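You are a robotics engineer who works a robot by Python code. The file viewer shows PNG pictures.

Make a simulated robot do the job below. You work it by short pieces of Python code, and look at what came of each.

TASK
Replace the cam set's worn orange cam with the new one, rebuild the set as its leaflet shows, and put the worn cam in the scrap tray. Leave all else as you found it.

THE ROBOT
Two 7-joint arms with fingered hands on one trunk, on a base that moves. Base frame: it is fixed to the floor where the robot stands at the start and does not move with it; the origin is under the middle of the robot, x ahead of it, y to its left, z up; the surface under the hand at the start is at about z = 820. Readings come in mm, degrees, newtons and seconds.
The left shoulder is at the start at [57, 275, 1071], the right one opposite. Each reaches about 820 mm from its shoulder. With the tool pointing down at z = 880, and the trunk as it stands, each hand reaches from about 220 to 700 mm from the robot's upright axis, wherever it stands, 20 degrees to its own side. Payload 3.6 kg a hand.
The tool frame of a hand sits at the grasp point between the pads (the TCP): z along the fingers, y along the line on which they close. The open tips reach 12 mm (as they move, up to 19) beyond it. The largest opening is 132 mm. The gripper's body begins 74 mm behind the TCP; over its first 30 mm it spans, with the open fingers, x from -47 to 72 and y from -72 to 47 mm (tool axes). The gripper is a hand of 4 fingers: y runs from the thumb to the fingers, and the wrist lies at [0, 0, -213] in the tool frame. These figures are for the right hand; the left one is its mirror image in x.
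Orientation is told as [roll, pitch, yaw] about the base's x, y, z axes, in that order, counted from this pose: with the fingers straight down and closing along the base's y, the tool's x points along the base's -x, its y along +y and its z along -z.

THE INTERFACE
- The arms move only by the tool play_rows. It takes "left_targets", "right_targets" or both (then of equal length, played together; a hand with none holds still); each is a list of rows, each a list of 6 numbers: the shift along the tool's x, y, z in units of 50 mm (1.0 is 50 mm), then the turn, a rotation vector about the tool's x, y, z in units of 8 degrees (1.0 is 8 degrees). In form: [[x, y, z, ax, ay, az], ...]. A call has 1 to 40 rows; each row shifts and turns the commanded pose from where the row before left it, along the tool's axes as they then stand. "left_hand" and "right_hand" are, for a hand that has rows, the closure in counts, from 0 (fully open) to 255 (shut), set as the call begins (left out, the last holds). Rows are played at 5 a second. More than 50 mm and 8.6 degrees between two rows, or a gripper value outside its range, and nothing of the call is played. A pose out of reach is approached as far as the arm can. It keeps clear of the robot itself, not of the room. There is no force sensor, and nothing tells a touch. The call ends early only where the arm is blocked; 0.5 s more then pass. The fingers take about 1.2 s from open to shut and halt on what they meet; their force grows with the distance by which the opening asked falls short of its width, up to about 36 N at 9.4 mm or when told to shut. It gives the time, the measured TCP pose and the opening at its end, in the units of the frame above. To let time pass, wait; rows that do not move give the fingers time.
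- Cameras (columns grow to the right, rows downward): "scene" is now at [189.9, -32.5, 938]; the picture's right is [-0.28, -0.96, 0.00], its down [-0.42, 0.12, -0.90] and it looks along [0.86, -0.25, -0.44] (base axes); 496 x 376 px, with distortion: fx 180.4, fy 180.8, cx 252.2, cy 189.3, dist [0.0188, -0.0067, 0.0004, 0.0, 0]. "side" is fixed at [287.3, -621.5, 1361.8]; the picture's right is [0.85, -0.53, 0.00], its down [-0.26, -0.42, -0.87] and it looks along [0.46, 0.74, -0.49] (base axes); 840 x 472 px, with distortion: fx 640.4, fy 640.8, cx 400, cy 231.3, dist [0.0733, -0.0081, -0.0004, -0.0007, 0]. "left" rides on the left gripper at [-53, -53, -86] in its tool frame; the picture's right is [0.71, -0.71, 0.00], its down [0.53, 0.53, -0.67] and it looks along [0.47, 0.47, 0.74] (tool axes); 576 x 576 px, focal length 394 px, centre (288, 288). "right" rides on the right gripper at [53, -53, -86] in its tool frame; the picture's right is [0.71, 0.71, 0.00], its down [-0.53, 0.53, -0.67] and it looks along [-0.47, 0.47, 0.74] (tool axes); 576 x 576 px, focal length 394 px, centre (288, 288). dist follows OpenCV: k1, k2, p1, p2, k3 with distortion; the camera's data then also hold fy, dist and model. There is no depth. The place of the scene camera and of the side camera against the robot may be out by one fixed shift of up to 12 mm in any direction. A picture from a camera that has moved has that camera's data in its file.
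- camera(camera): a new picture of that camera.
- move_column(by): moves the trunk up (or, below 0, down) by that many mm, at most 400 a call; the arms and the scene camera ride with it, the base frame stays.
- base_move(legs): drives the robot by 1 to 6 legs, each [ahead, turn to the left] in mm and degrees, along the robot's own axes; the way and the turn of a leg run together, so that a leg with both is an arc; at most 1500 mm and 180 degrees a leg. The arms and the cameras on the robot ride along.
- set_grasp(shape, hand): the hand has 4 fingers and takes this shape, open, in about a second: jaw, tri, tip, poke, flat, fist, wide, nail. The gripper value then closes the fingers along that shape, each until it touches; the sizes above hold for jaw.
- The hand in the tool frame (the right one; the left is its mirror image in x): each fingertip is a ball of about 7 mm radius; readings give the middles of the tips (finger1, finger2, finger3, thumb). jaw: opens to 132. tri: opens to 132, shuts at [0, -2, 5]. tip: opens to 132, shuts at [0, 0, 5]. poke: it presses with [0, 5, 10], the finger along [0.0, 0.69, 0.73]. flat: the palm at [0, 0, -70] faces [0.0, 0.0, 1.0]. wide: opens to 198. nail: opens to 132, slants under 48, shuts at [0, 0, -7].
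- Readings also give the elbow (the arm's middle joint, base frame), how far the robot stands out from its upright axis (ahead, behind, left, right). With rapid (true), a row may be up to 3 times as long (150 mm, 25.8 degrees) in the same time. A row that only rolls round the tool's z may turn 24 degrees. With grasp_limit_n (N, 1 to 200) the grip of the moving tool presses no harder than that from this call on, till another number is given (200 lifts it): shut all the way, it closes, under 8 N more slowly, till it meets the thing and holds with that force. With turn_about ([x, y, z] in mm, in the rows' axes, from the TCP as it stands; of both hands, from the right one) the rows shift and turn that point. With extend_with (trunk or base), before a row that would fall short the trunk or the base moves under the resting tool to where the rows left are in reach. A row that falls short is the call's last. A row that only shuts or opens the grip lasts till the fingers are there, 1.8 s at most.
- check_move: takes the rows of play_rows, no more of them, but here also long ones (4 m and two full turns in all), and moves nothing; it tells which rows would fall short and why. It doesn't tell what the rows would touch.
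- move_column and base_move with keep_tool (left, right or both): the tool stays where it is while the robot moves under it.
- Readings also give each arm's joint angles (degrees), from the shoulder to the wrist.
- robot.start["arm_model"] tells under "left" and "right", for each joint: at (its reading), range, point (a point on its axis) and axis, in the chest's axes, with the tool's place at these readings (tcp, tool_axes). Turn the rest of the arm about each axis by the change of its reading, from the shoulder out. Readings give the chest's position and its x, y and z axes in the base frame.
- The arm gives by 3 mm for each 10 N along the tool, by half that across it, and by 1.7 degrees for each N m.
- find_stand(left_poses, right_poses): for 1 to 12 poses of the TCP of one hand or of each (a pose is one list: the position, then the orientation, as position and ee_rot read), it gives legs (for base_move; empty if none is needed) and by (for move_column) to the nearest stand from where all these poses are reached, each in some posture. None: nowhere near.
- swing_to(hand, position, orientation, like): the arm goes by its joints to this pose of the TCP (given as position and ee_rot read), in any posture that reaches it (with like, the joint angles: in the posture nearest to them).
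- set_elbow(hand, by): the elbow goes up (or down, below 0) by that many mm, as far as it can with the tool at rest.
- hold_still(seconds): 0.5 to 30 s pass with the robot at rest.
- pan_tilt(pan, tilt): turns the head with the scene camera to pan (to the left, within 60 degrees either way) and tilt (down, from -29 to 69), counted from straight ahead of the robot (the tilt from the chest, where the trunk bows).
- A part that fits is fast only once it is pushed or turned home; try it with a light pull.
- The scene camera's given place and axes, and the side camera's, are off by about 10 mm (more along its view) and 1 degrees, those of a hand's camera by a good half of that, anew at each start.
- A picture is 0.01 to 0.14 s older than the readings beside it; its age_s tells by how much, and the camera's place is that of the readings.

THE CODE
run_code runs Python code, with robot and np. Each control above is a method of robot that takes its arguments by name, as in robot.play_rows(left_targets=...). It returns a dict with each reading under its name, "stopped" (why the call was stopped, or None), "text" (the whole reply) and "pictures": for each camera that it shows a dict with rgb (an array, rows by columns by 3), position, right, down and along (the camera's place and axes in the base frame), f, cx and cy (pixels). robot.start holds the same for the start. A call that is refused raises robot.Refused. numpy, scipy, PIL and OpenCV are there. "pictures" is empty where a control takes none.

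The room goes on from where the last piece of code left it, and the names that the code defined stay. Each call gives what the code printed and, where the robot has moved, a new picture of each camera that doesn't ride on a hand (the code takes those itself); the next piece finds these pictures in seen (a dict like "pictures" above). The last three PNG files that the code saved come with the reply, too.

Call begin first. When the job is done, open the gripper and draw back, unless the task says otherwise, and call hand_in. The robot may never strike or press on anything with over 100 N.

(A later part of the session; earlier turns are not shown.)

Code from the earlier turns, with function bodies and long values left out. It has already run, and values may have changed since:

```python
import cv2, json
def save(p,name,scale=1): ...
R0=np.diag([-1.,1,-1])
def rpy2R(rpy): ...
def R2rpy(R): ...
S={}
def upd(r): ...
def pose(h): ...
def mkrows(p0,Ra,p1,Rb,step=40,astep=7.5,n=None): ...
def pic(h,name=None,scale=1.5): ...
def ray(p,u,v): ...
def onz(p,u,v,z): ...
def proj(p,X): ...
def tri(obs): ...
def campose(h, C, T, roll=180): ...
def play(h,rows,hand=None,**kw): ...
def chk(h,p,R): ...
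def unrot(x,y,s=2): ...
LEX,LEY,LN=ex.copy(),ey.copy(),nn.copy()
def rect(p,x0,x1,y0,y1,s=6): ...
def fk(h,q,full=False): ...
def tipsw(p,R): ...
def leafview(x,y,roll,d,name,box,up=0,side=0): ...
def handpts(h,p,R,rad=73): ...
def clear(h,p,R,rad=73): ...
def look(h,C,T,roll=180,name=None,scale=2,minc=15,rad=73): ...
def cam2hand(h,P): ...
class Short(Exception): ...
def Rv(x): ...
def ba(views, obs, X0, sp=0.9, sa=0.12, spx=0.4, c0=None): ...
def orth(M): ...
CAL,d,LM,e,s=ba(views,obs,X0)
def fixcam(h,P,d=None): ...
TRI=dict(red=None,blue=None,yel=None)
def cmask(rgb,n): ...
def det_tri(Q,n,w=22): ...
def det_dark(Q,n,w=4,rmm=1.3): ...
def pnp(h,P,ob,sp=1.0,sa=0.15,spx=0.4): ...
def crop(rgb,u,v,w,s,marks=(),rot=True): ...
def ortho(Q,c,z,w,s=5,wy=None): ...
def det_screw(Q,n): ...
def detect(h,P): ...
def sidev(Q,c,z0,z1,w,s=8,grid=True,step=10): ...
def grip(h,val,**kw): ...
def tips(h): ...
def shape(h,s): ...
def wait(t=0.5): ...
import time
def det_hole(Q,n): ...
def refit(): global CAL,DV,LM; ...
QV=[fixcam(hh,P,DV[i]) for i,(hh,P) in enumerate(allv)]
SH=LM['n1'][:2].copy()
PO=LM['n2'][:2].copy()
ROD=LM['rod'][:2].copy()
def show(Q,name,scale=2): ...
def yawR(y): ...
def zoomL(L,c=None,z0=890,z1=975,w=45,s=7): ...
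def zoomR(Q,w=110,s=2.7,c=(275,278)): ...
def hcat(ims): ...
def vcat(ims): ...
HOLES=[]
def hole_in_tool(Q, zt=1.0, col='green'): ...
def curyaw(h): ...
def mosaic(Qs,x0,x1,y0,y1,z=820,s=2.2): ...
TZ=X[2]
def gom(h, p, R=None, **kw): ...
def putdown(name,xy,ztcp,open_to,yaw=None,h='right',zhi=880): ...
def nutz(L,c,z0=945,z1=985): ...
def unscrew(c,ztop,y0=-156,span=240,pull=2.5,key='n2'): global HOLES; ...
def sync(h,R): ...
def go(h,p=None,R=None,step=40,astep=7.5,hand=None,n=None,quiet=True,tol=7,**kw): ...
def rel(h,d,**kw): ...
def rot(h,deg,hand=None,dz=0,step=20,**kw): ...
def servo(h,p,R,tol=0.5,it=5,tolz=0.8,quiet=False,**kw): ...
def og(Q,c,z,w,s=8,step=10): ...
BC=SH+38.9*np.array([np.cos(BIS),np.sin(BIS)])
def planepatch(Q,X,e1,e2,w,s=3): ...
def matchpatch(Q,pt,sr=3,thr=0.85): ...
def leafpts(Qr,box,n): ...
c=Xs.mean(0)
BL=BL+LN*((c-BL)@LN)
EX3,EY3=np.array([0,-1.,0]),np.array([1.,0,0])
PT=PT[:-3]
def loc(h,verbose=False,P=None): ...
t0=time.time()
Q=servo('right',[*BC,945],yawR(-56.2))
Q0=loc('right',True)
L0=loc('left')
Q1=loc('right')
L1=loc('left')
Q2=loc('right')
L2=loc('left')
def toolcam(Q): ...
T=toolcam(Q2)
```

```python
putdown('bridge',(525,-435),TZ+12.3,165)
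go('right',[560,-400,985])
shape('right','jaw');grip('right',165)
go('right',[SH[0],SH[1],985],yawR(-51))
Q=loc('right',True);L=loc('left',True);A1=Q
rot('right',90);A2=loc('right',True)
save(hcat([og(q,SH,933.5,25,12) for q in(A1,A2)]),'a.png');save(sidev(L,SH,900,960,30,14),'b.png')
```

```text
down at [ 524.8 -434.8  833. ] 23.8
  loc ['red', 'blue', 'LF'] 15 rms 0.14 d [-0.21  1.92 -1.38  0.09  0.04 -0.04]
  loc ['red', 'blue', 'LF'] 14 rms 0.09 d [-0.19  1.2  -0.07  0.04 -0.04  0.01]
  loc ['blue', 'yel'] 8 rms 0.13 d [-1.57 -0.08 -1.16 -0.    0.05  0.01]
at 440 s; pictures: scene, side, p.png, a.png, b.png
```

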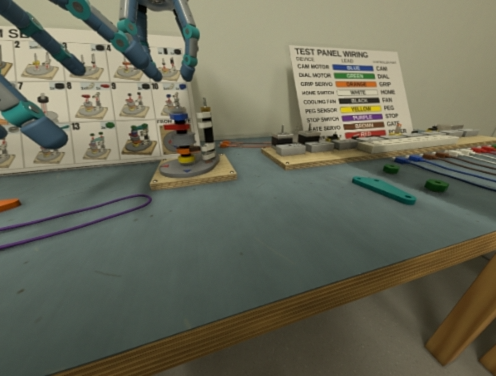

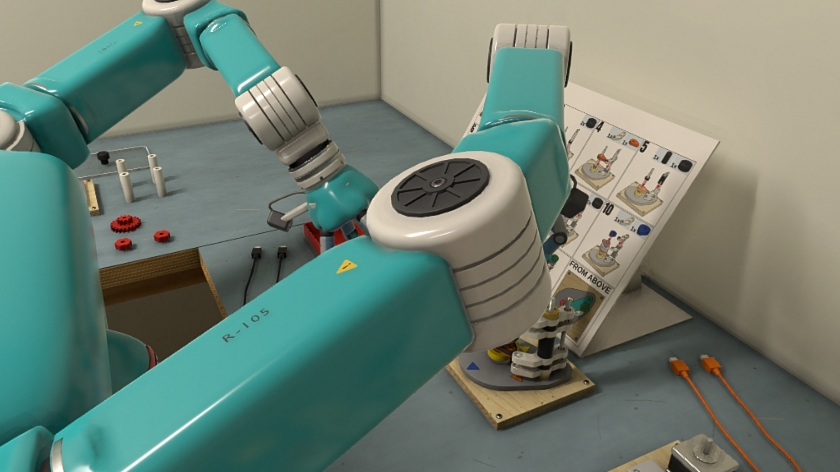

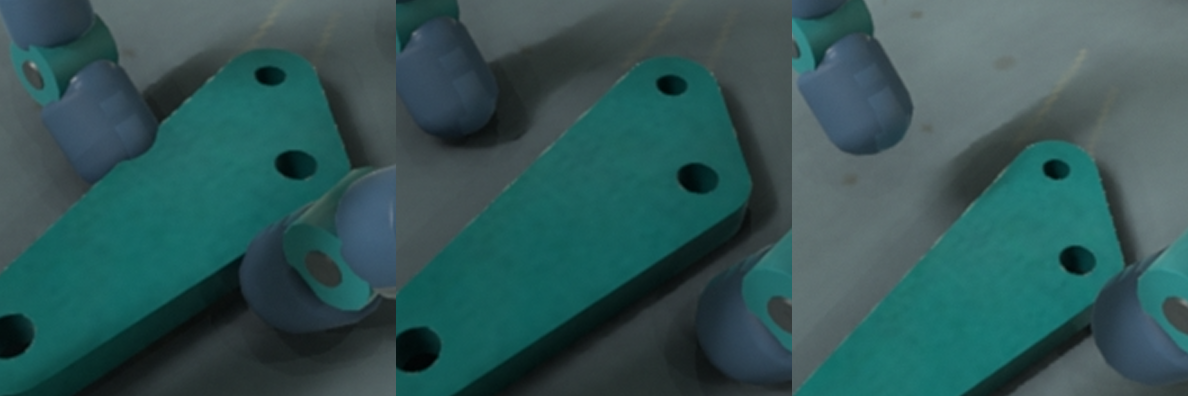

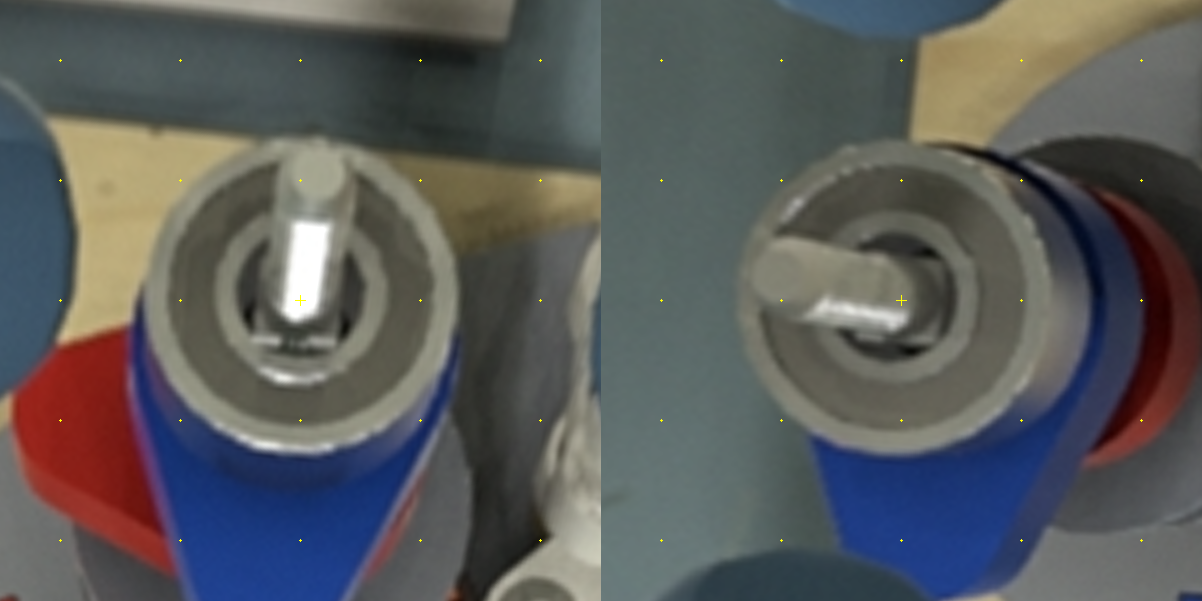

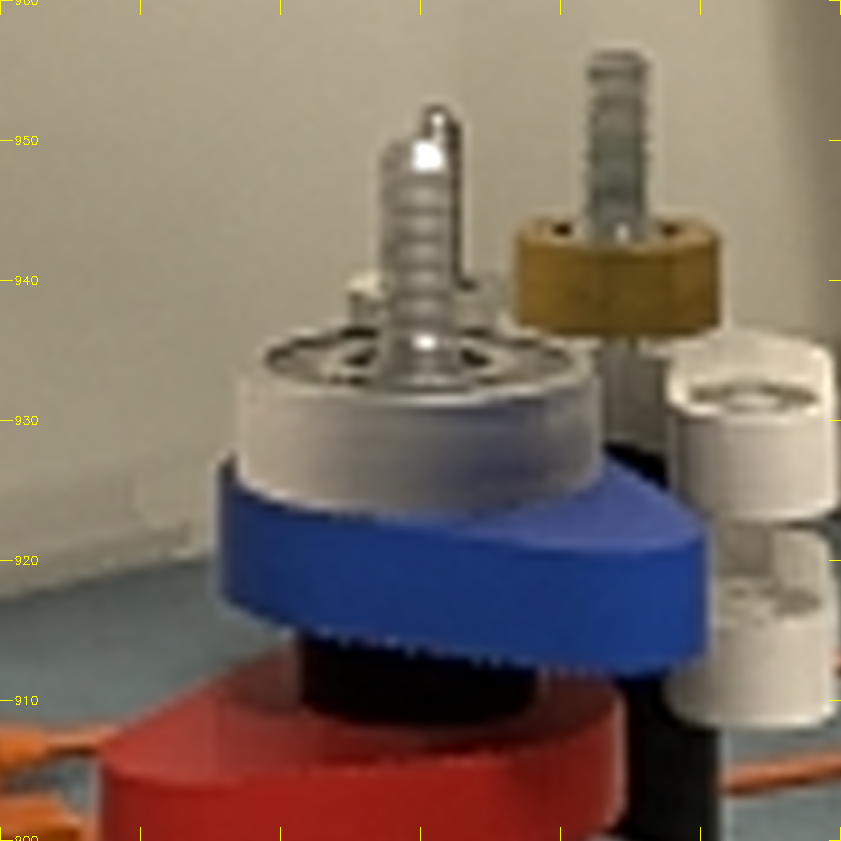

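```python
def approach(ztcp,yaw,c=None,zhi=None,h='right'):
    c=SH if c is None else c
    zhi=ztcp+20 if zhi is None else zhi
    go(h,[*c,max(pose(h)[0][2],zhi)],yawR(yaw),astep=8.4)
    go(h,[*c,zhi],step=15)
    servo(h,[*c,zhi],yawR(yaw),tol=0.8,tolz=1.5,quiet=True)
    while pose(h)[0][2]-ztcp>26:
        rel(h,[0,0,-20],step=7);Q=loc(h);e=np.r_[c-Q['hp'][:2],0]
        if np.linalg.norm(e)>0.8: rel(h,e)
    Q=loc(h);rel(h,[*(c-Q['hp'][:2]),ztcp+1-Q['hp'][2]],step=5)
    return servo(h,[*c,ztcp],yawR(yaw),tolz=0.5)
def both(z0,z1,w=40,c=None,name=None,Q=None):
    Q=loc('right') if Q is None else Q;L=loc('left');s=min(440/(z1-z0),9)
    im=hcat([zoomR(Q,110,2),sidev(L,SH if c is None else c,z0,z1,w,s)]);print('hand',Q['hp'],Q['n'],'gap',S['right_finger_gap'],S['right_fingertips'])
    if name: save(im,name)
    return im
def liftoff(zend=968,dz=12,step=3,c=None,off=(0,0)):
    c=SH if c is None else c
    while True:
        Q=loc('right');z=Q['hp'][2]
        if z>zend-1: break
        e=np.array(c)+off-Q['hp'][:2];e=e*0.6 if np.linalg.norm(e)>0.6 else e*0
        rel('right',[*e,min(dz,zend-z+1)],step=step)
        z2=loc('right')['hp'][2]
        if z2-z<min(dz,zend-z+1)-2.5: print('lift held back',z,z2);raise Short('lift')
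    return Q
grip('right',182);print(S['right_finger_gap'])
Q=approach(937.2,-51,zhi=965)
a=both(905,960,Q=Q)
grip('right',255,grasp_limit_n=10);b=both(905,960)
rel('right',[0,0,5],step=1.7);c_=both(905,960)
save(vcat([a,b,c_]),'a.png')
```

```text
36.5
  servo 2 e [ 0.34  0.18 -0.17] ea [-0.11 -0.05 -0.01] n 15
hand [ 716.02 -178.45  937.37] 15 gap 37.5 [[24.5, 0.4, 6.0], [0.5, 25.8, 4.9], [-26.1, -1.0, 5.1], [0.2, -24.3, 4.9]]
hand [ 715.88 -178.01  937.68] 15 gap 21.7 [[18.2, 0.1, 5.7], [-0.1, 17.2, 4.7], [-15.2, 0.3, 4.8], [-0.1, -15.6, 5.4]]
hand [ 715.99 -177.85  939.93] 14 gap 21.9 [[18.2, 0.1, 5.7], [-0.1, 17.2, 4.7], [-15.2, 0.3, 4.8], [-0.1, -15.6, 5.4]]
at 451 s; pictures: scene, side, a.png
```

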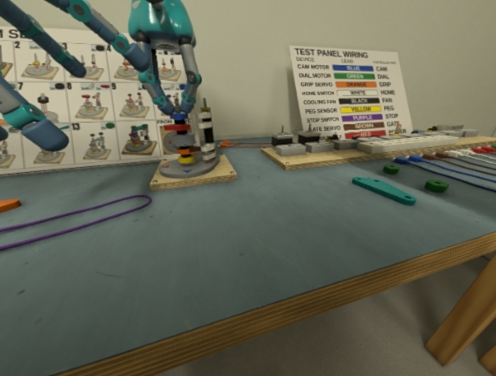

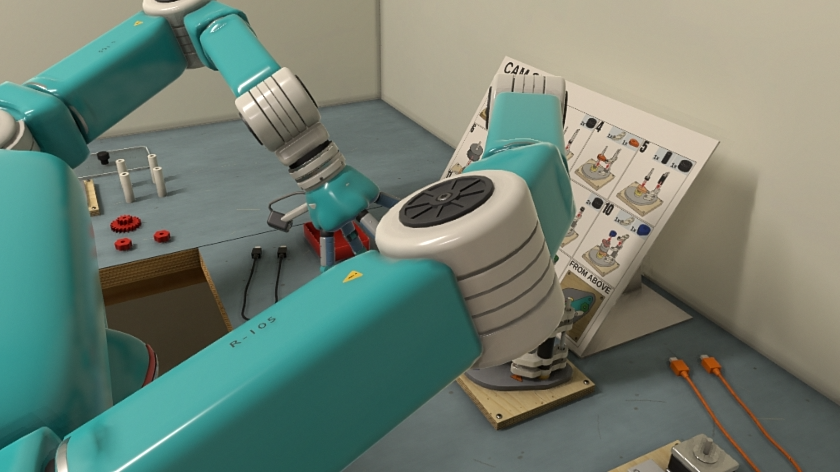

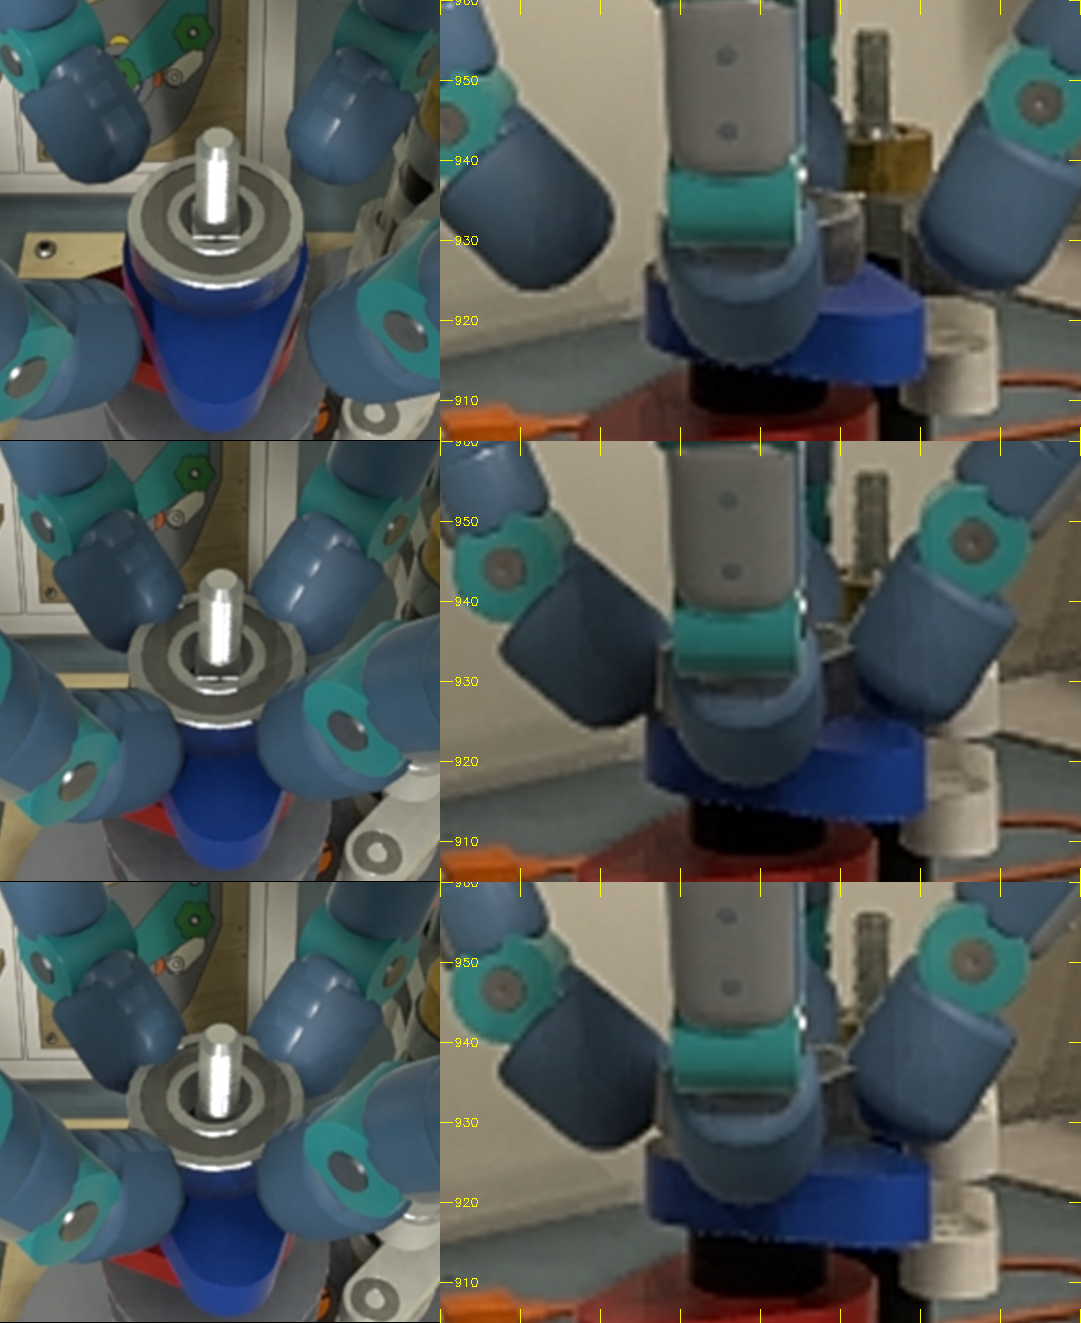

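```python
rel('right',[0,0,-4],step=2);grip('right',190);a=both(905,960)
Q=servo('right',[*SH,939.0],yawR(-51),tolz=0.4)
grip('right',255,grasp_limit_n=5);b=both(905,960)
rel('right',[0,0,5],step=1.7);c_=both(905,960)
save(vcat([a,b,c_]),'a.png')
```

```text
hand [ 716.04 -178.18  937.9 ] 15 gap 32.3 [[24.4, -0.4, 5.5], [0.1, 23.0, 4.8], [-22.8, 1.1, 5.8], [0.0, -23.2, 4.7]]
  servo 5 e [-0.23 -0.57  0.03] ea [-0.1 -0.1 -0. ] n 16
hand [ 716.32 -177.63  939.19] 14 gap 19.1 [[18.3, 0.0, 6.0], [0.2, 18.4, 5.3], [-16.7, -0.2, 4.7], [0.2, -17.4, 5.9]]
hand [ 716.29 -177.88  944.26] 15 gap 18.9 [[17.0, 0.3, 6.3], [0.2, 18.4, 5.3], [-16.7, -0.2, 4.7], [-0.4, -16.1, 6.0]]
at 458 s; pictures: scene, side, a.png
```

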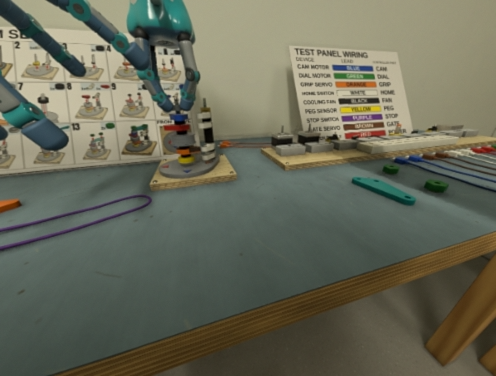

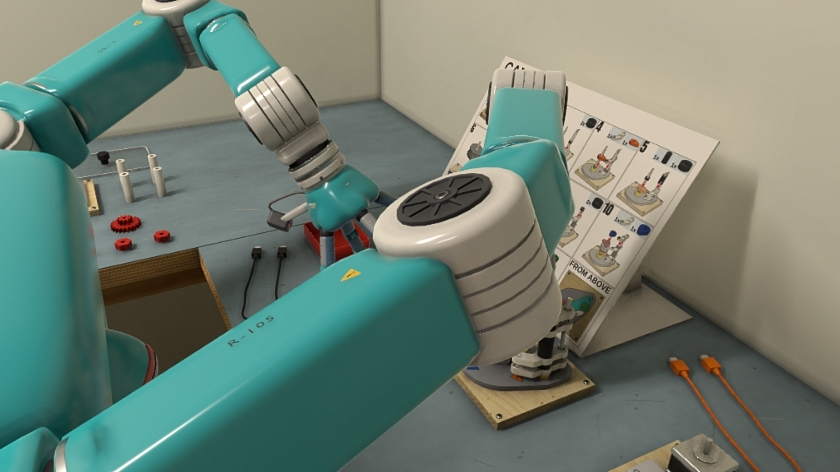

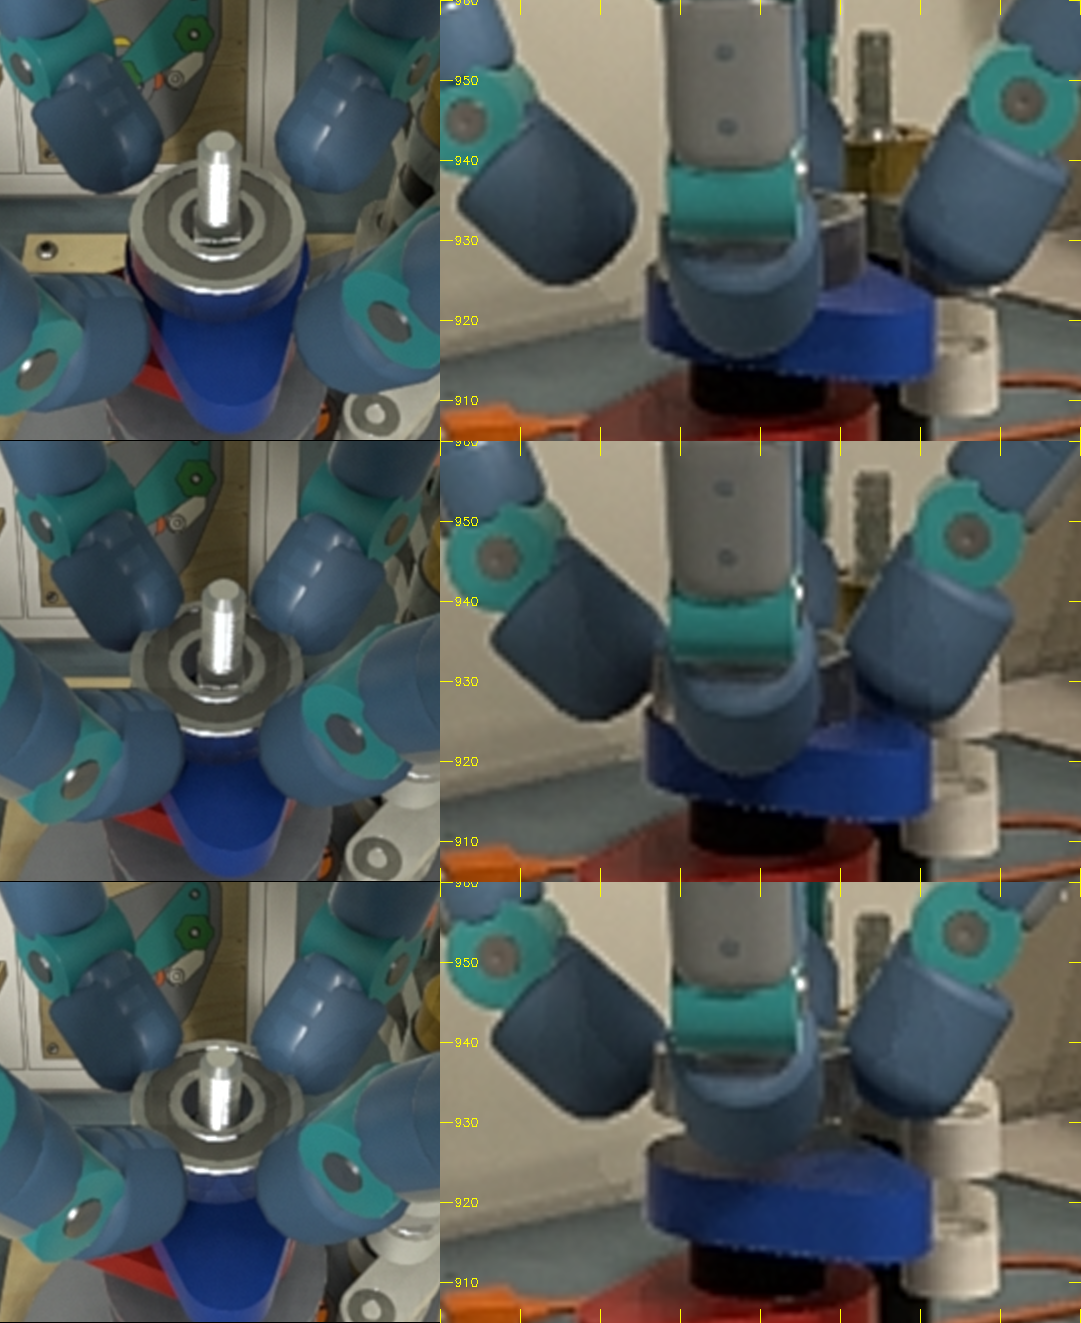

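```python
Q=liftoff(975);REF={'bearing':Q};save(og(toolcam(Q),(0,0),-5,25,10),'a.png')
go('right',[585,-355,975],yawR(-51))
putdown('bearing',(585,-355),TZ+13.2,185)
go('right',[600,-320,985])
shape('right','tip');grip('right',175)
go('right',[SH[0],SH[1],975],yawR(-6))
A1=loc('right',True);rot('right',-90);A2=loc('right',True);L=loc('left')
save(vcat([hcat([og(q,SH,926,30,10) for q in(A1,A2)]),sidev(L,SH,890,955,40,9)]),'b.png')
```

```text
down at [ 584.2 -354.3  833.5] 19.4
  loc ['blue', 'LB', 'LF', 'RB'] 16 rms 0.09 d [-0.17 -1.13 -0.14  0.02  0.04 -0.07]
  loc ['red', 'LB', 'RF'] 10 rms 0.06 d [-1.19  0.16 -0.62  0.02  0.01 -0.03]
at 479 s; pictures: scene, side, a.png, p.png, b.png
```

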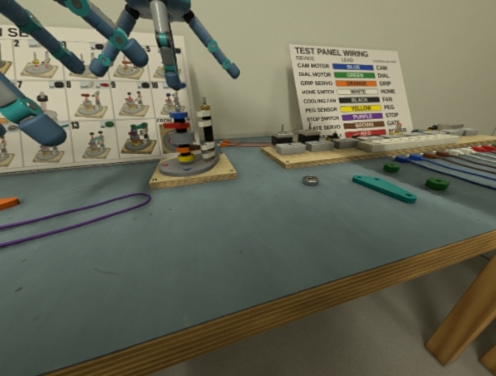

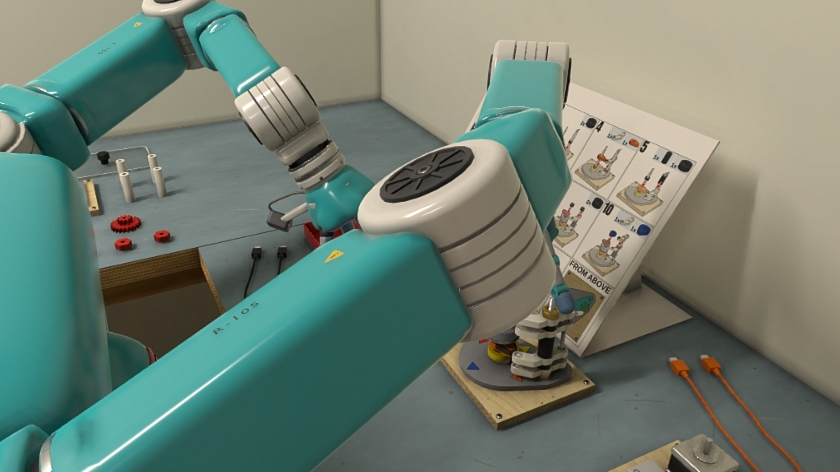

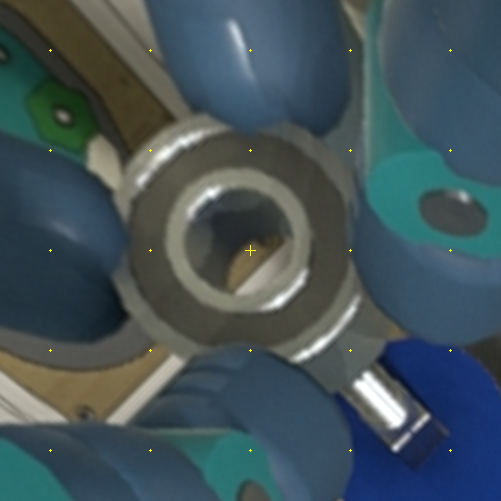

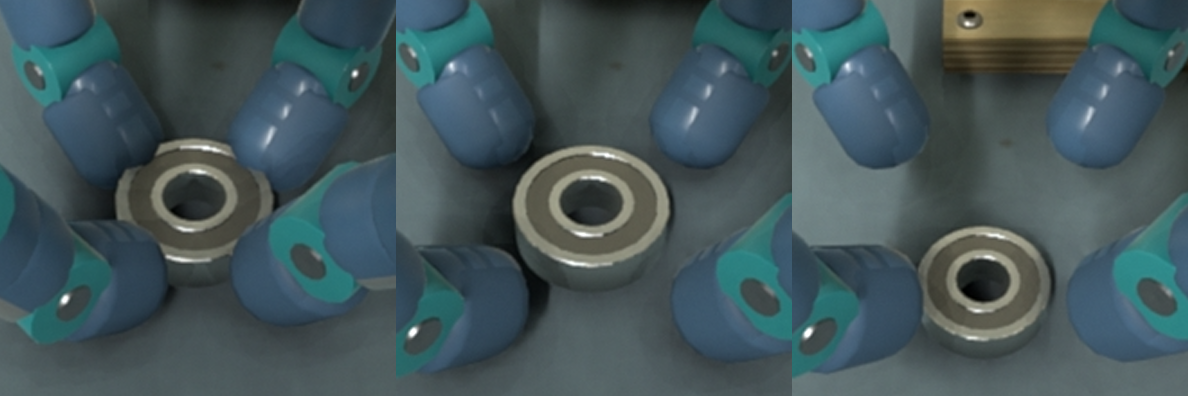

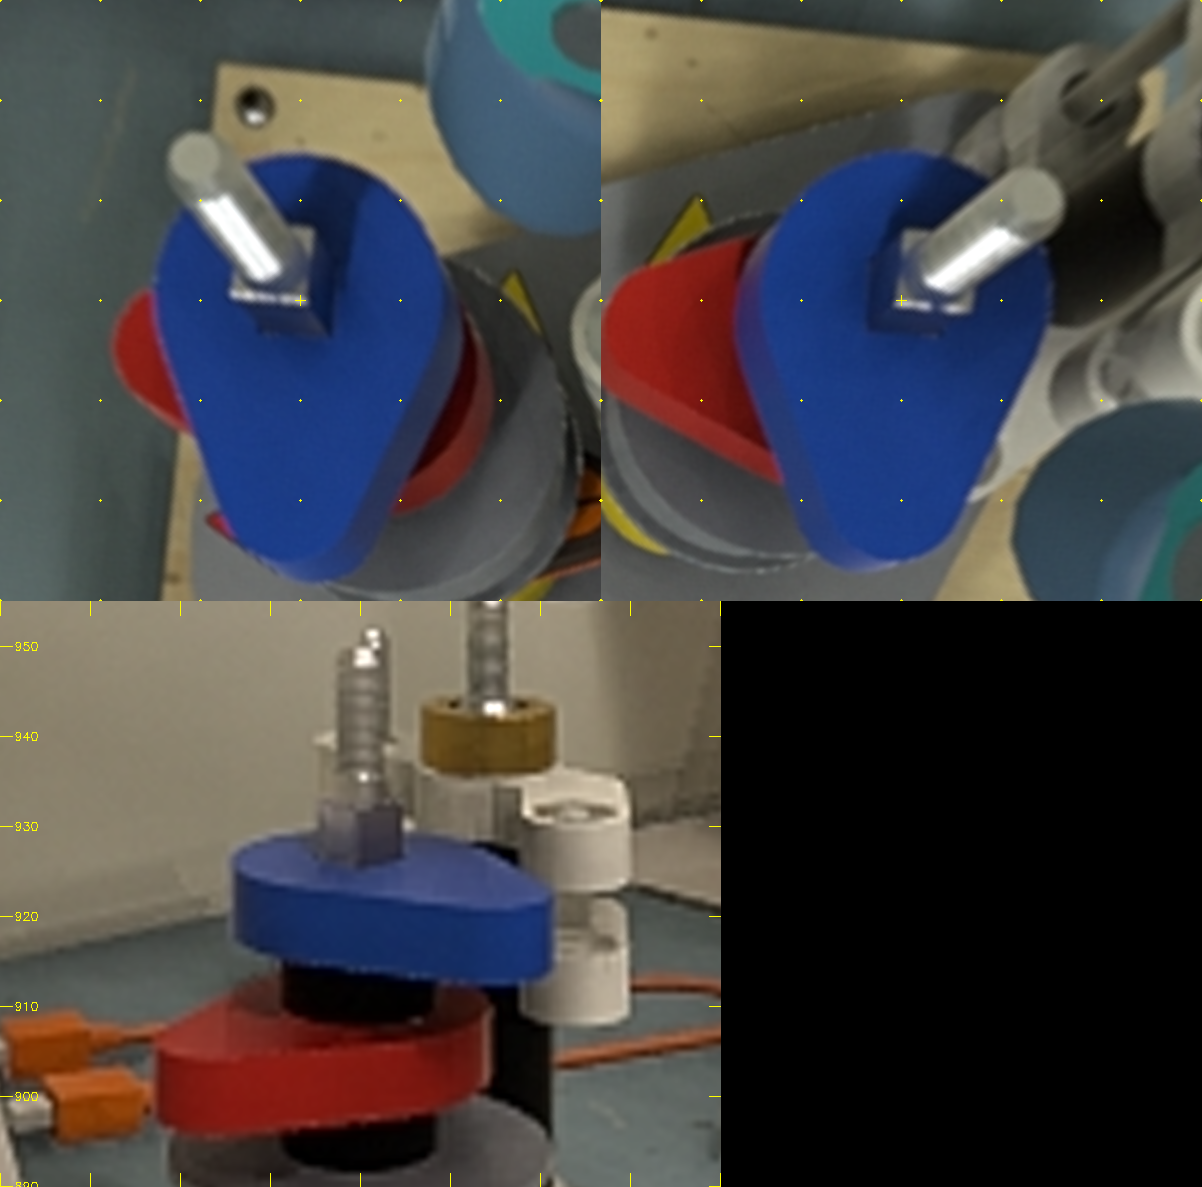

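```python
go('right',[SH[0],SH[1],1000]);shape('right','jaw')
go('right',[740,-205,1000],yawR(-96));A3=loc('right',True)
go('right',[720,-215,1000],yawR(45),astep=8.4);A4=loc('right',True)
save(hcat([og(q,(738,-210),926,42,7) for q in(A3,A4)]),'a.png')
```

```text
loc ['LB', 'RF'] 4 rms 0.07 d [-0.24 -0.24  0.28 -0.02  0.02  0.03]
  loc ['blue', 'LB', 'RB', 'RF'] 16 rms 0.10 d [-0.38 -0.68 -1.61  0.02  0.03 -0.11]
at 485 s; pictures: scene, side, a.png
```

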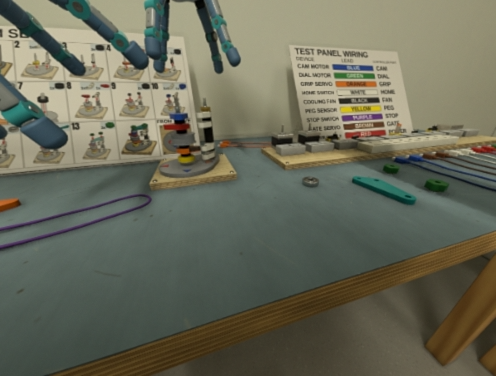

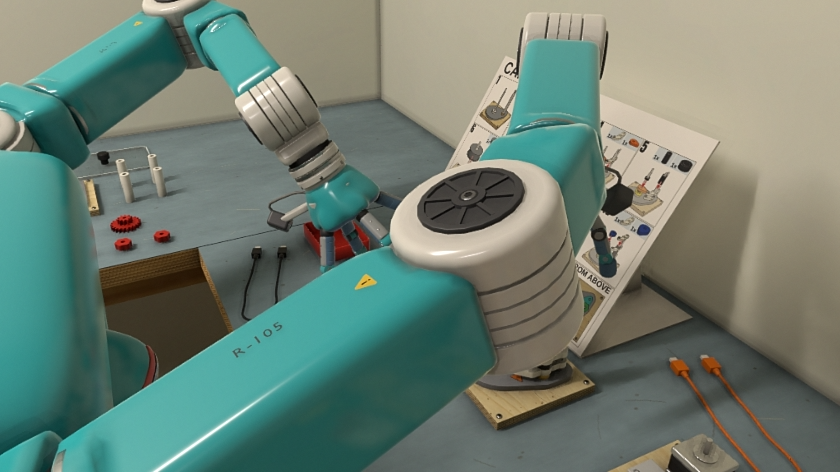

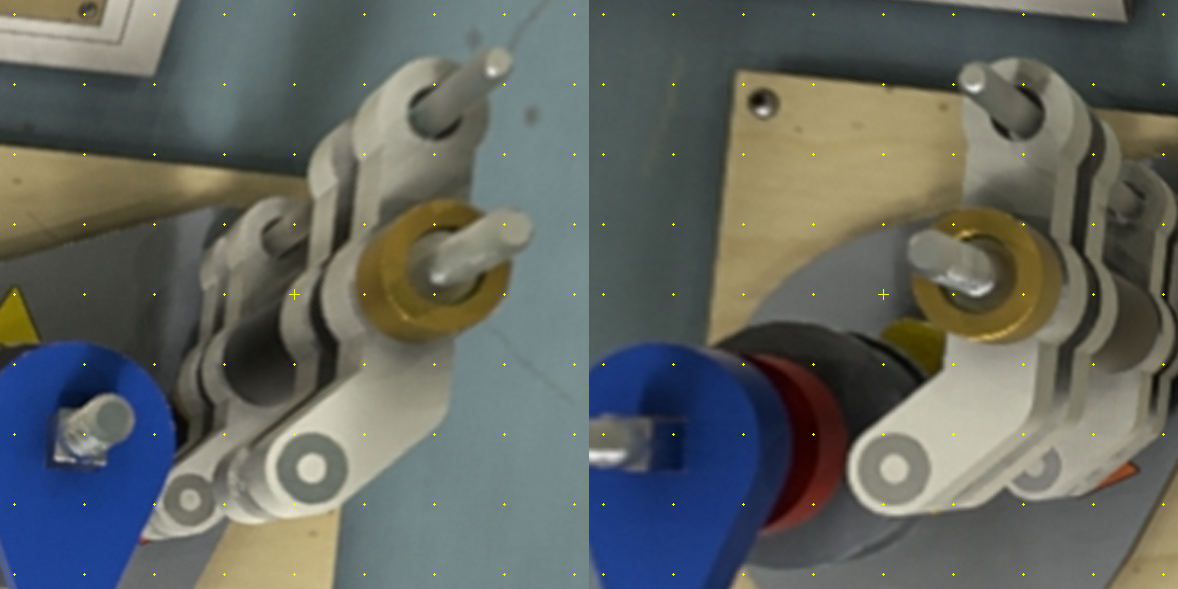

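```python
ROL=np.array([713.2,-212.0]);ELB=np.array([724.3,-225.9])
def segd(P,a,b):
    t=np.clip(((P-a)@(b-a))/((b-a)@(b-a)),0,1);return np.linalg.norm(P-a-t[:,None]*(b-a),axis=1)
def slab(d2,z,z0,z1):
    dz=np.maximum(np.maximum(z0-z,z-z1),0);return np.where(d2>0,np.hypot(d2,dz),np.where(dz>0,dz,d2))
def obst(X):
    P=X[:,:2];z=X[:,2];n=lambda c:np.linalg.norm(P-c,axis=1)
    f=np.min([segd(P,ROL,ELB)-6.5,segd(P,ELB,PO)-6.5,segd(P,PO,ROD)-6.5,n(ROD)-7.5],0)
    D=[slab(f,z,a,b) for a,b in((847,855),(863,871),(902,910),(918,926))]
    D+=[slab(n(PO)-8.7,z,840,934.3),slab(n(PO)-2.8,z,840,948),slab(n(ROD)-2.3,z,840,942),z-840.2]
    return np.min(D,0)
def finger(rt,zt=5):
    b=np.array([33.,-80]);t=np.array([rt,zt]);d=np.linalg.norm(t-b);a=np.arccos(min(1,d/94.3));u=(t-b)/d
    m=b+47.3*(np.cos(a)*u+np.sin(a)*np.array([u[1],-u[0]]))
    k=m+(t-m)*0.6+np.array([1.5,1])*min(1,a/0.3)
    return np.vstack([np.linspace(b,m,10),np.linspace(m,k,7),np.linspace(k,t,6)])
def fingers(p,R,rts):
    out=[]
    for d,rt in zip(([1,0],[0,1],[-1,0],[0,-1]),rts):
        F=finger(*rt) if isinstance(rt,tuple) else finger(rt);out.append(np.c_[F[:,0]*d[0],F[:,0]*d[1],F[:,1]]@R.T+p)
    return out
def fclear(z,yaw,rts,zs=None,R=None,c=None):
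    c=SH if c is None else c
    zs=np.arange(z,965,4) if zs is None else zs
    return min(min(obst(F).min() for F in fingers(np.array([*c,zz]),yawR(yaw) if R is None else R,rts))-8 for zz in zs)
for nm,z,Rp in(('blue',930,14.2),('sp1',922.5,8.5),('red',913.5,14.2),('sp2',906.5,8.5),('pulley',895,21),('sp3',883.5,8.5),('orange',875.5,14.2)):
    ro=Rp+6+3.5
    print(nm,'jaw ',[(y,round(fclear(z,y,[ro]*4))) for y in range(-65,-14,5)])
    print(nm,'tip ',[(y,round(fclear(z,y,[(92,-6),ro,(92,-6),ro])),round(fclear(z,y,[(75,4),ro-4,(75,4),ro-4]))) for y in range(-136,-65,10)])
```

```text
blue jaw  [(-65, 2), (-60, 3), (-55, 5), (-50, 6), (-45, 7), (-40, 5), (-35, 3), (-30, 1), (-25, -1), (-20, -3), (-15, -5)]
blue tip  [(-136, 8, 10), (-126, 13, 14), (-116, 18, 18), (-106, 23, 21), (-96, 27, 15), (-86, 22, 12), (-76, 15, 5), (-66, 12, 1)]
sp1 jaw  [(-65, 2), (-60, 3), (-55, 4), (-50, 7), (-45, 7), (-40, 5), (-35, 3), (-30, 1), (-25, -1), (-20, -3), (-15, -5)]
sp1 tip  [(-136, 8, 10), (-126, 13, 14), (-116, 18, 17), (-106, 21, 20), (-96, 24, 13), (-86, 18, 9), (-76, 11, 2), (-66, 8, -2)]
red jaw  [(-65, -5), (-60, -4), (-55, -2), (-50, 1), (-45, 4), (-40, 5), (-35, 2), (-30, 0), (-25, -3), (-20, -6), (-15, -9)]
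red tip  [(-136, 3, 5), (-126, 10, 11), (-116, 17, 17), (-106, 23, 17), (-96, 21, 10), (-86, 14, 6), (-76, 6, 0), (-66, 2, -5)]
sp2 jaw  [(-65, -4), (-60, -4), (-55, -2), (-50, 1), (-45, 4), (-40, 5), (-35, 2), (-30, 0), (-25, -3), (-20, -6), (-15, -9)]
sp2 tip  [(-136, 3, 4), (-126, 10, 11), (-116, 17, 17), (-106, 21, 15), (-96, 17, 8), (-86, 12, 3), (-76, 3, -2), (-66, -2, -7)]
pulley jaw  [(-65, -15), (-60, -12), (-55, -8), (-50, -3), (-45, 0), (-40, 4), (-35, 2), (-30, 0), (-25, -3), (-20, -6), (-15, -9)]
pulley tip  [(-136, -1, 1), (-126, 7, 8), (-116, 14, 15), (-106, 16, 11), (-96, 10, 5), (-86, 6, -1), (-76, -1, -5), (-66, -8, -11)]
sp3 jaw  [(-65, -7), (-60, -6), (-55, -4), (-50, -1), (-45, 3), (-40, 5), (-35, 2), (-30, 0), (-25, -3), (-20, -6), (-15, -9)]
sp3 tip  [(-136, 2, 3), (-126, 9, 10), (-116, 14, 10), (-106, 10, 6), (-96, 4, 1), (-86, -1, -5), (-76, -6, -6), (-66, -11, -15)]
orange jaw  [(-65, -11), (-60, -10), (-55, -6), (-50, -2), (-45, 1), (-40, 5), (-35, 2), (-30, 0), (-25, -3), (-20, -6), (-15, -9)]
orange tip  [(-136, 1, 1), (-126, 8, 9), (-116, 9, 7), (-106, 6, 3), (-96, 0, -2), (-86, -5, -8), (-76, -7, -12), (-66, -15, -15)]
at 485 s; pictures: none, as the robot has not moved
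```

```python
grip('right',178);print(S['right_finger_gap'])
Q=approach(929.6,-45,zhi=965)
a=both(895,955,Q=Q)
grip('right',255,grasp_limit_n=5);b=both(895,955)
rel('right',[0,0,5],step=1.7);c_=both(895,955)
save(vcat([a,b,c_]),'a.png')
```

```text
39.9
  servo 5 e [-0.5   0.15 -0.44] ea [-0.16 -0.08 -0.35] n 13
hand [ 716.87 -178.42  930.04] 13 gap 39.4 [[27.3, 0.4, 5.3], [0.8, 25.4, 5.0], [-25.3, -0.2, 4.5], [0.0, -27.0, 4.9]]
hand [ 716.79 -178.41  930.06] 14 gap 27.1 [[21.2, -0.2, 5.0], [-0.3, 19.3, 5.2], [-19.5, 0.1, 4.7], [0.0, -20.1, 5.4]]
hand [ 716.52 -178.46  935.63] 15 gap 26.4 [[21.2, -0.2, 5.0], [-0.3, 19.3, 5.2], [-16.9, -0.1, 4.8], [0.0, -20.1, 5.4]]
at 498 s; pictures: scene, side, a.png
```

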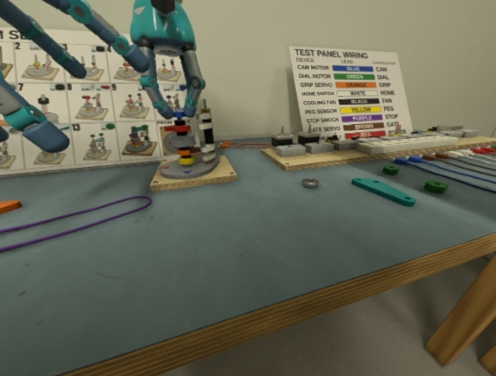

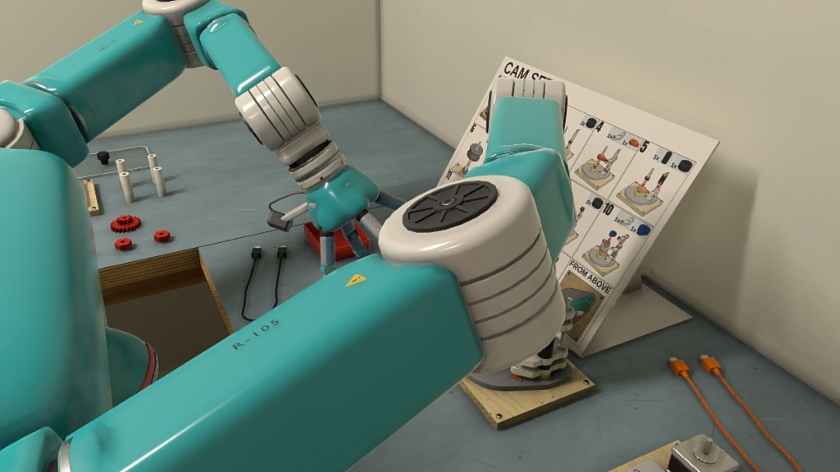

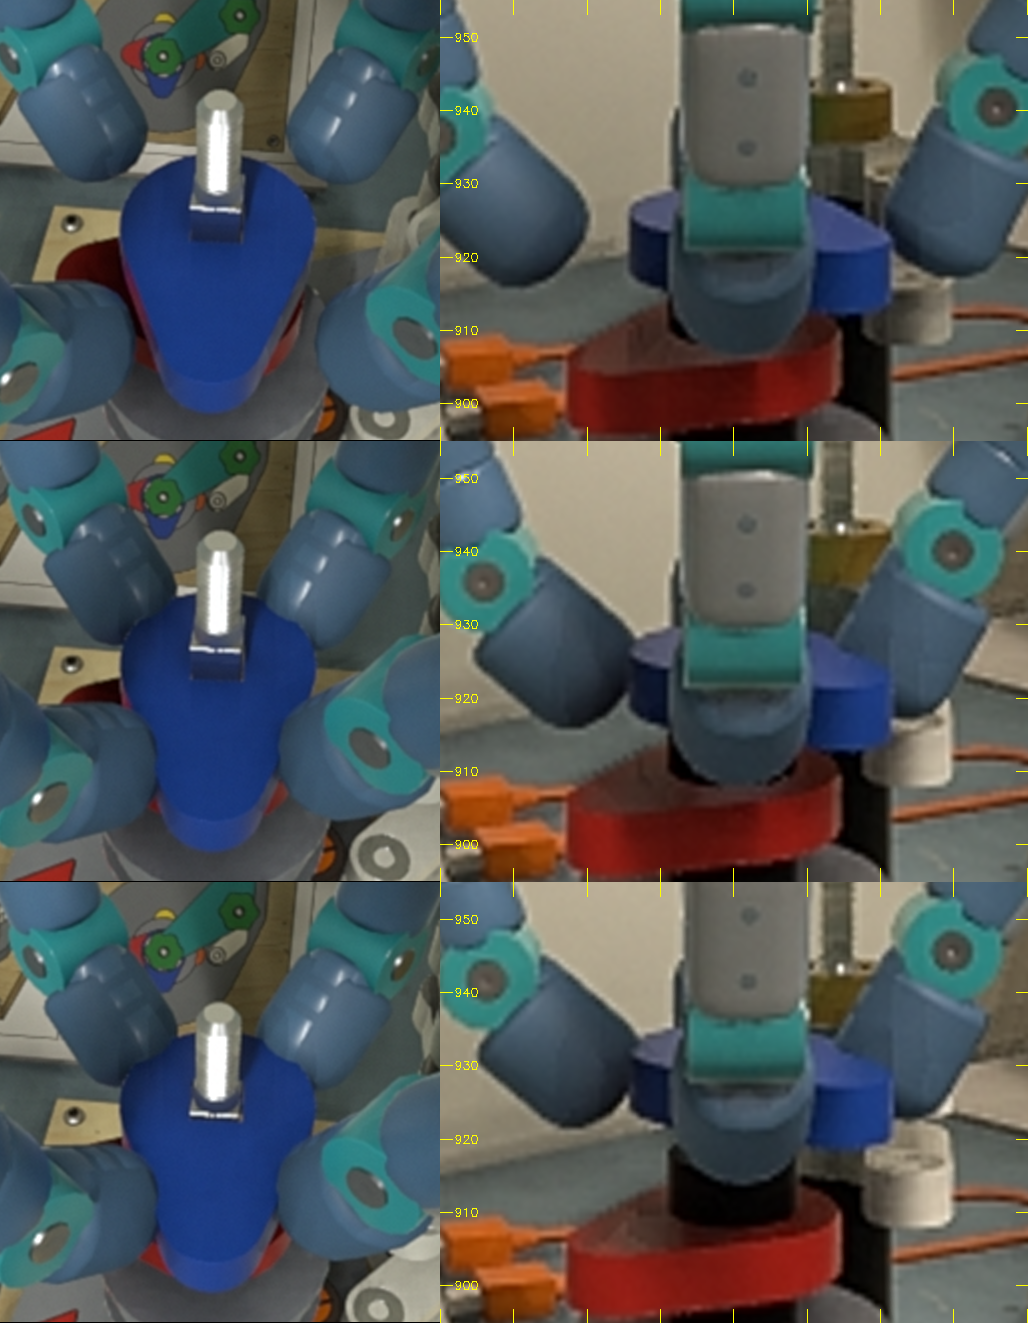

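```python
Q=liftoff(975,dz=8);REF['blue']=Q;print(S['right_fingertips']);a=og(toolcam(Q),(0,0),-4,30,10)
go('right',[508,-350,975],yawR(-45))
putdown('blue',(508,-350),TZ+12.6,178)
go('right',[600,-300,975]);grip('right',205);print(S['right_finger_gap'])
Q=approach(923,-42,zhi=965)
save(vcat([a,both(890,950,Q=Q)]),'a.png')
```

```text
[[22.9, -0.2, 4.5], [-0.3, 19.3, 5.2], [-18.6, -0.4, 4.9], [0.0, -20.1, 5.4]]
down at [ 509.5 -348.9  832.5] 26.1
24.8
  servo 1 e [-0.12 -0.01 -0.41] ea [-0.01 -0.08  0.3 ] n 12
hand [ 716.48 -178.26  923.41] 12 gap 26.1 [[18.6, -0.4, 5.7], [-0.4, 19.2, 5.7], [-18.6, 0.1, 4.0], [0.2, -19.8, 4.4]]
at 521 s; pictures: scene, side, p.png, a.png
```

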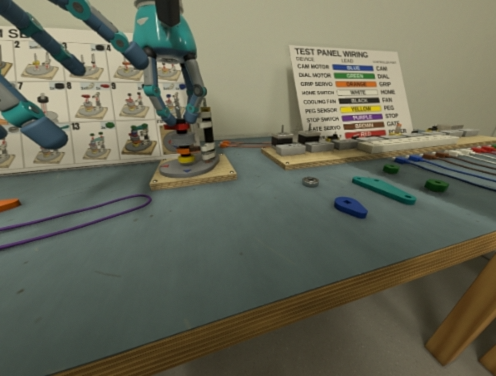

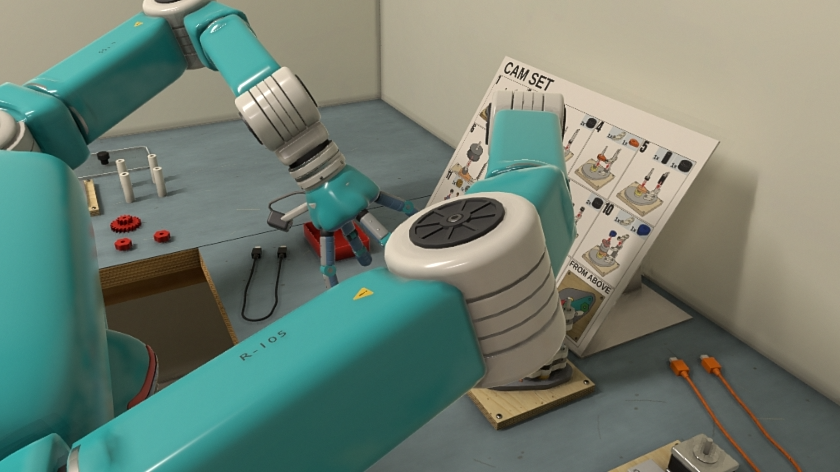

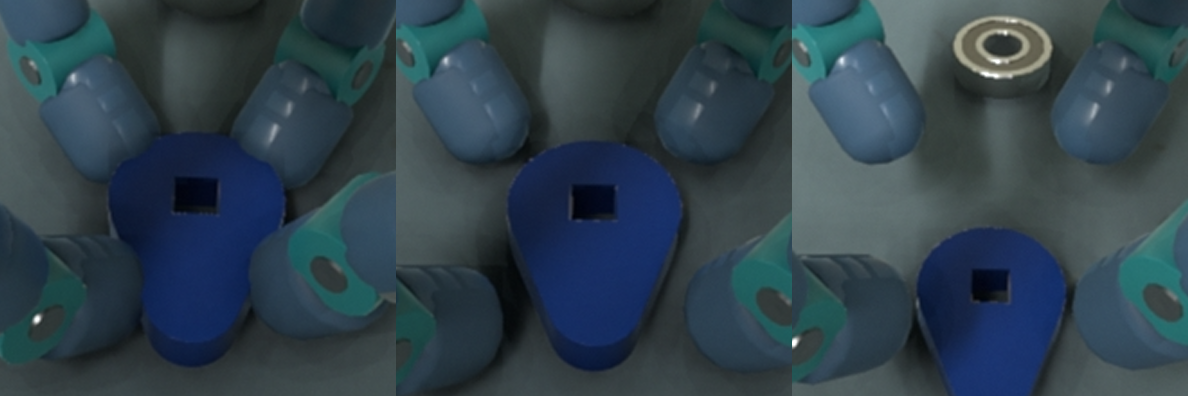

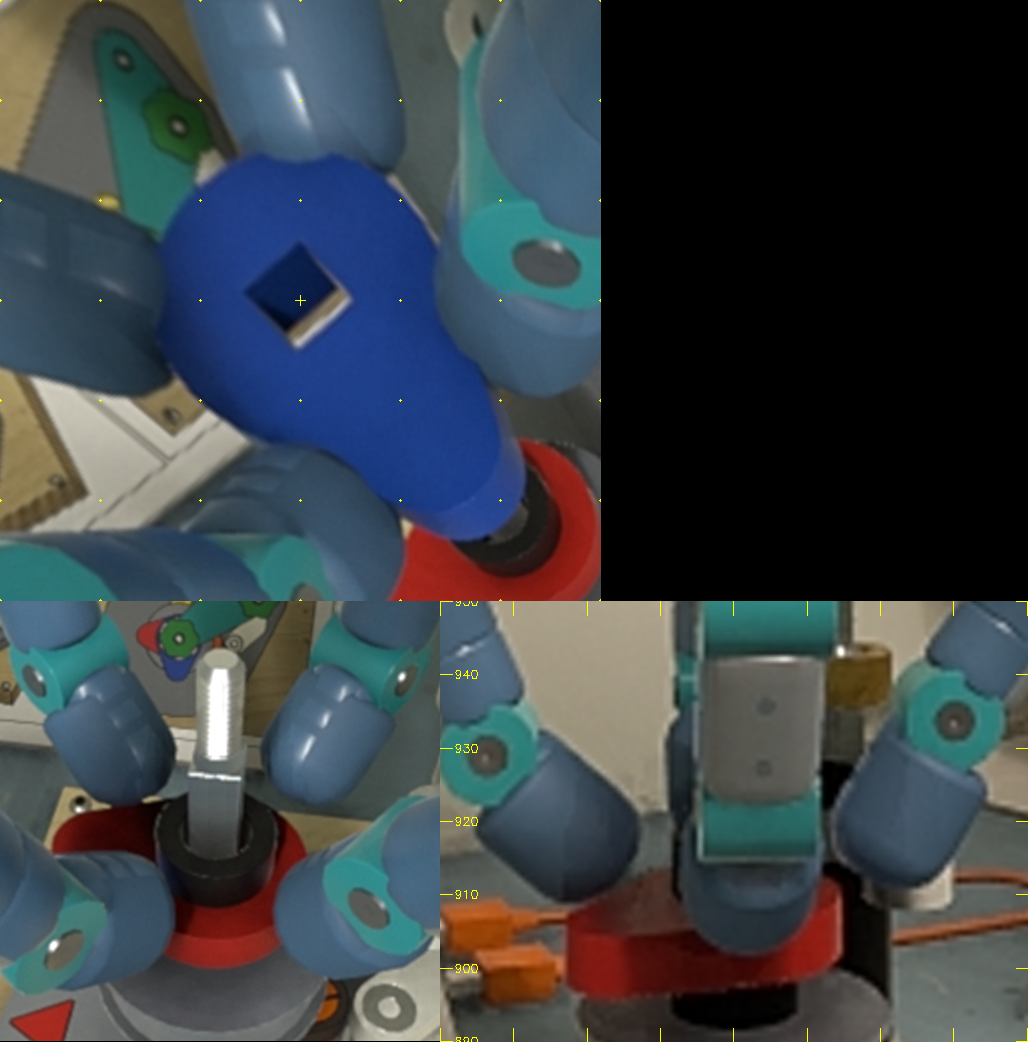

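```python
WL2=campose('left',[705,62,975],[716,-178,915]);print(WL2[0],R2rpy(WL2[1]),clear('left',*WL2))
mid=campose('left',[610,55,985],[716,-178,920]);print(clear('left',*mid))
go('left',*mid,quiet=False);chk('left',*WL2);go('left',*WL2,quiet=False)
Q=servo('right',[*SH,922.8],yawR(-42),tolz=0.4);a=both(890,950,Q=Q)
grip('right',255,grasp_limit_n=5);b=both(890,950)
rel('right',[0,0,5],step=1.7);c_=both(890,950)
save(vcat([a,b,c_]),'a.png');L=loc('left',True);show(L,'b.png',1.5)
```

```text
[710.05 -48.15 945.74] [ 25.55  23.33 142.99] (82, 99, 68)
(91, 161, 81)
left at [656.3 -45.7 959.6] [ 25.4  23.6 164.9] err [ 0.69 -0.44  4.29] [-0.14 -0.39  0.14] gap 131.6
every row is in reach
left at [710.8 -48.7 943.4] [ 25.2  23.4 142.9] err [ 0.75 -0.55 -2.34] [ 0.22 -0.25  0.05] gap 131.6
  servo 3 e [ 0.09 -0.26  0.13] ea [-0.01 -0.03  0.3 ] n 10
hand [ 716.27 -178.01  922.67] 10 gap 26.1 [[18.6, -0.4, 5.7], [-0.4, 19.2, 5.7], [-18.6, 0.1, 4.0], [0.2, -19.8, 4.4]]
hand [ 716.49 -178.1   922.89] 12 gap 16.3 [[13.8, 0.8, 4.1], [0.6, 14.5, 5.0], [-13.1, -0.5, 4.1], [0.1, -14.4, 5.3]]
hand [ 717.07 -178.    926.59] 11 gap 16.2 [[14.6, -0.4, 5.6], [0.6, 14.5, 5.0], [-13.1, -0.5, 4.1], [0.1, -14.4, 5.3]]
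  loc ['red', 'blue', 'yel', 'LB', 'LF'] 7 rms 0.11 d [-0.77 -0.03  0.18 -0.   -0.01 -0.03]
at 528 s; pictures: scene, side, a.png, b.png
```

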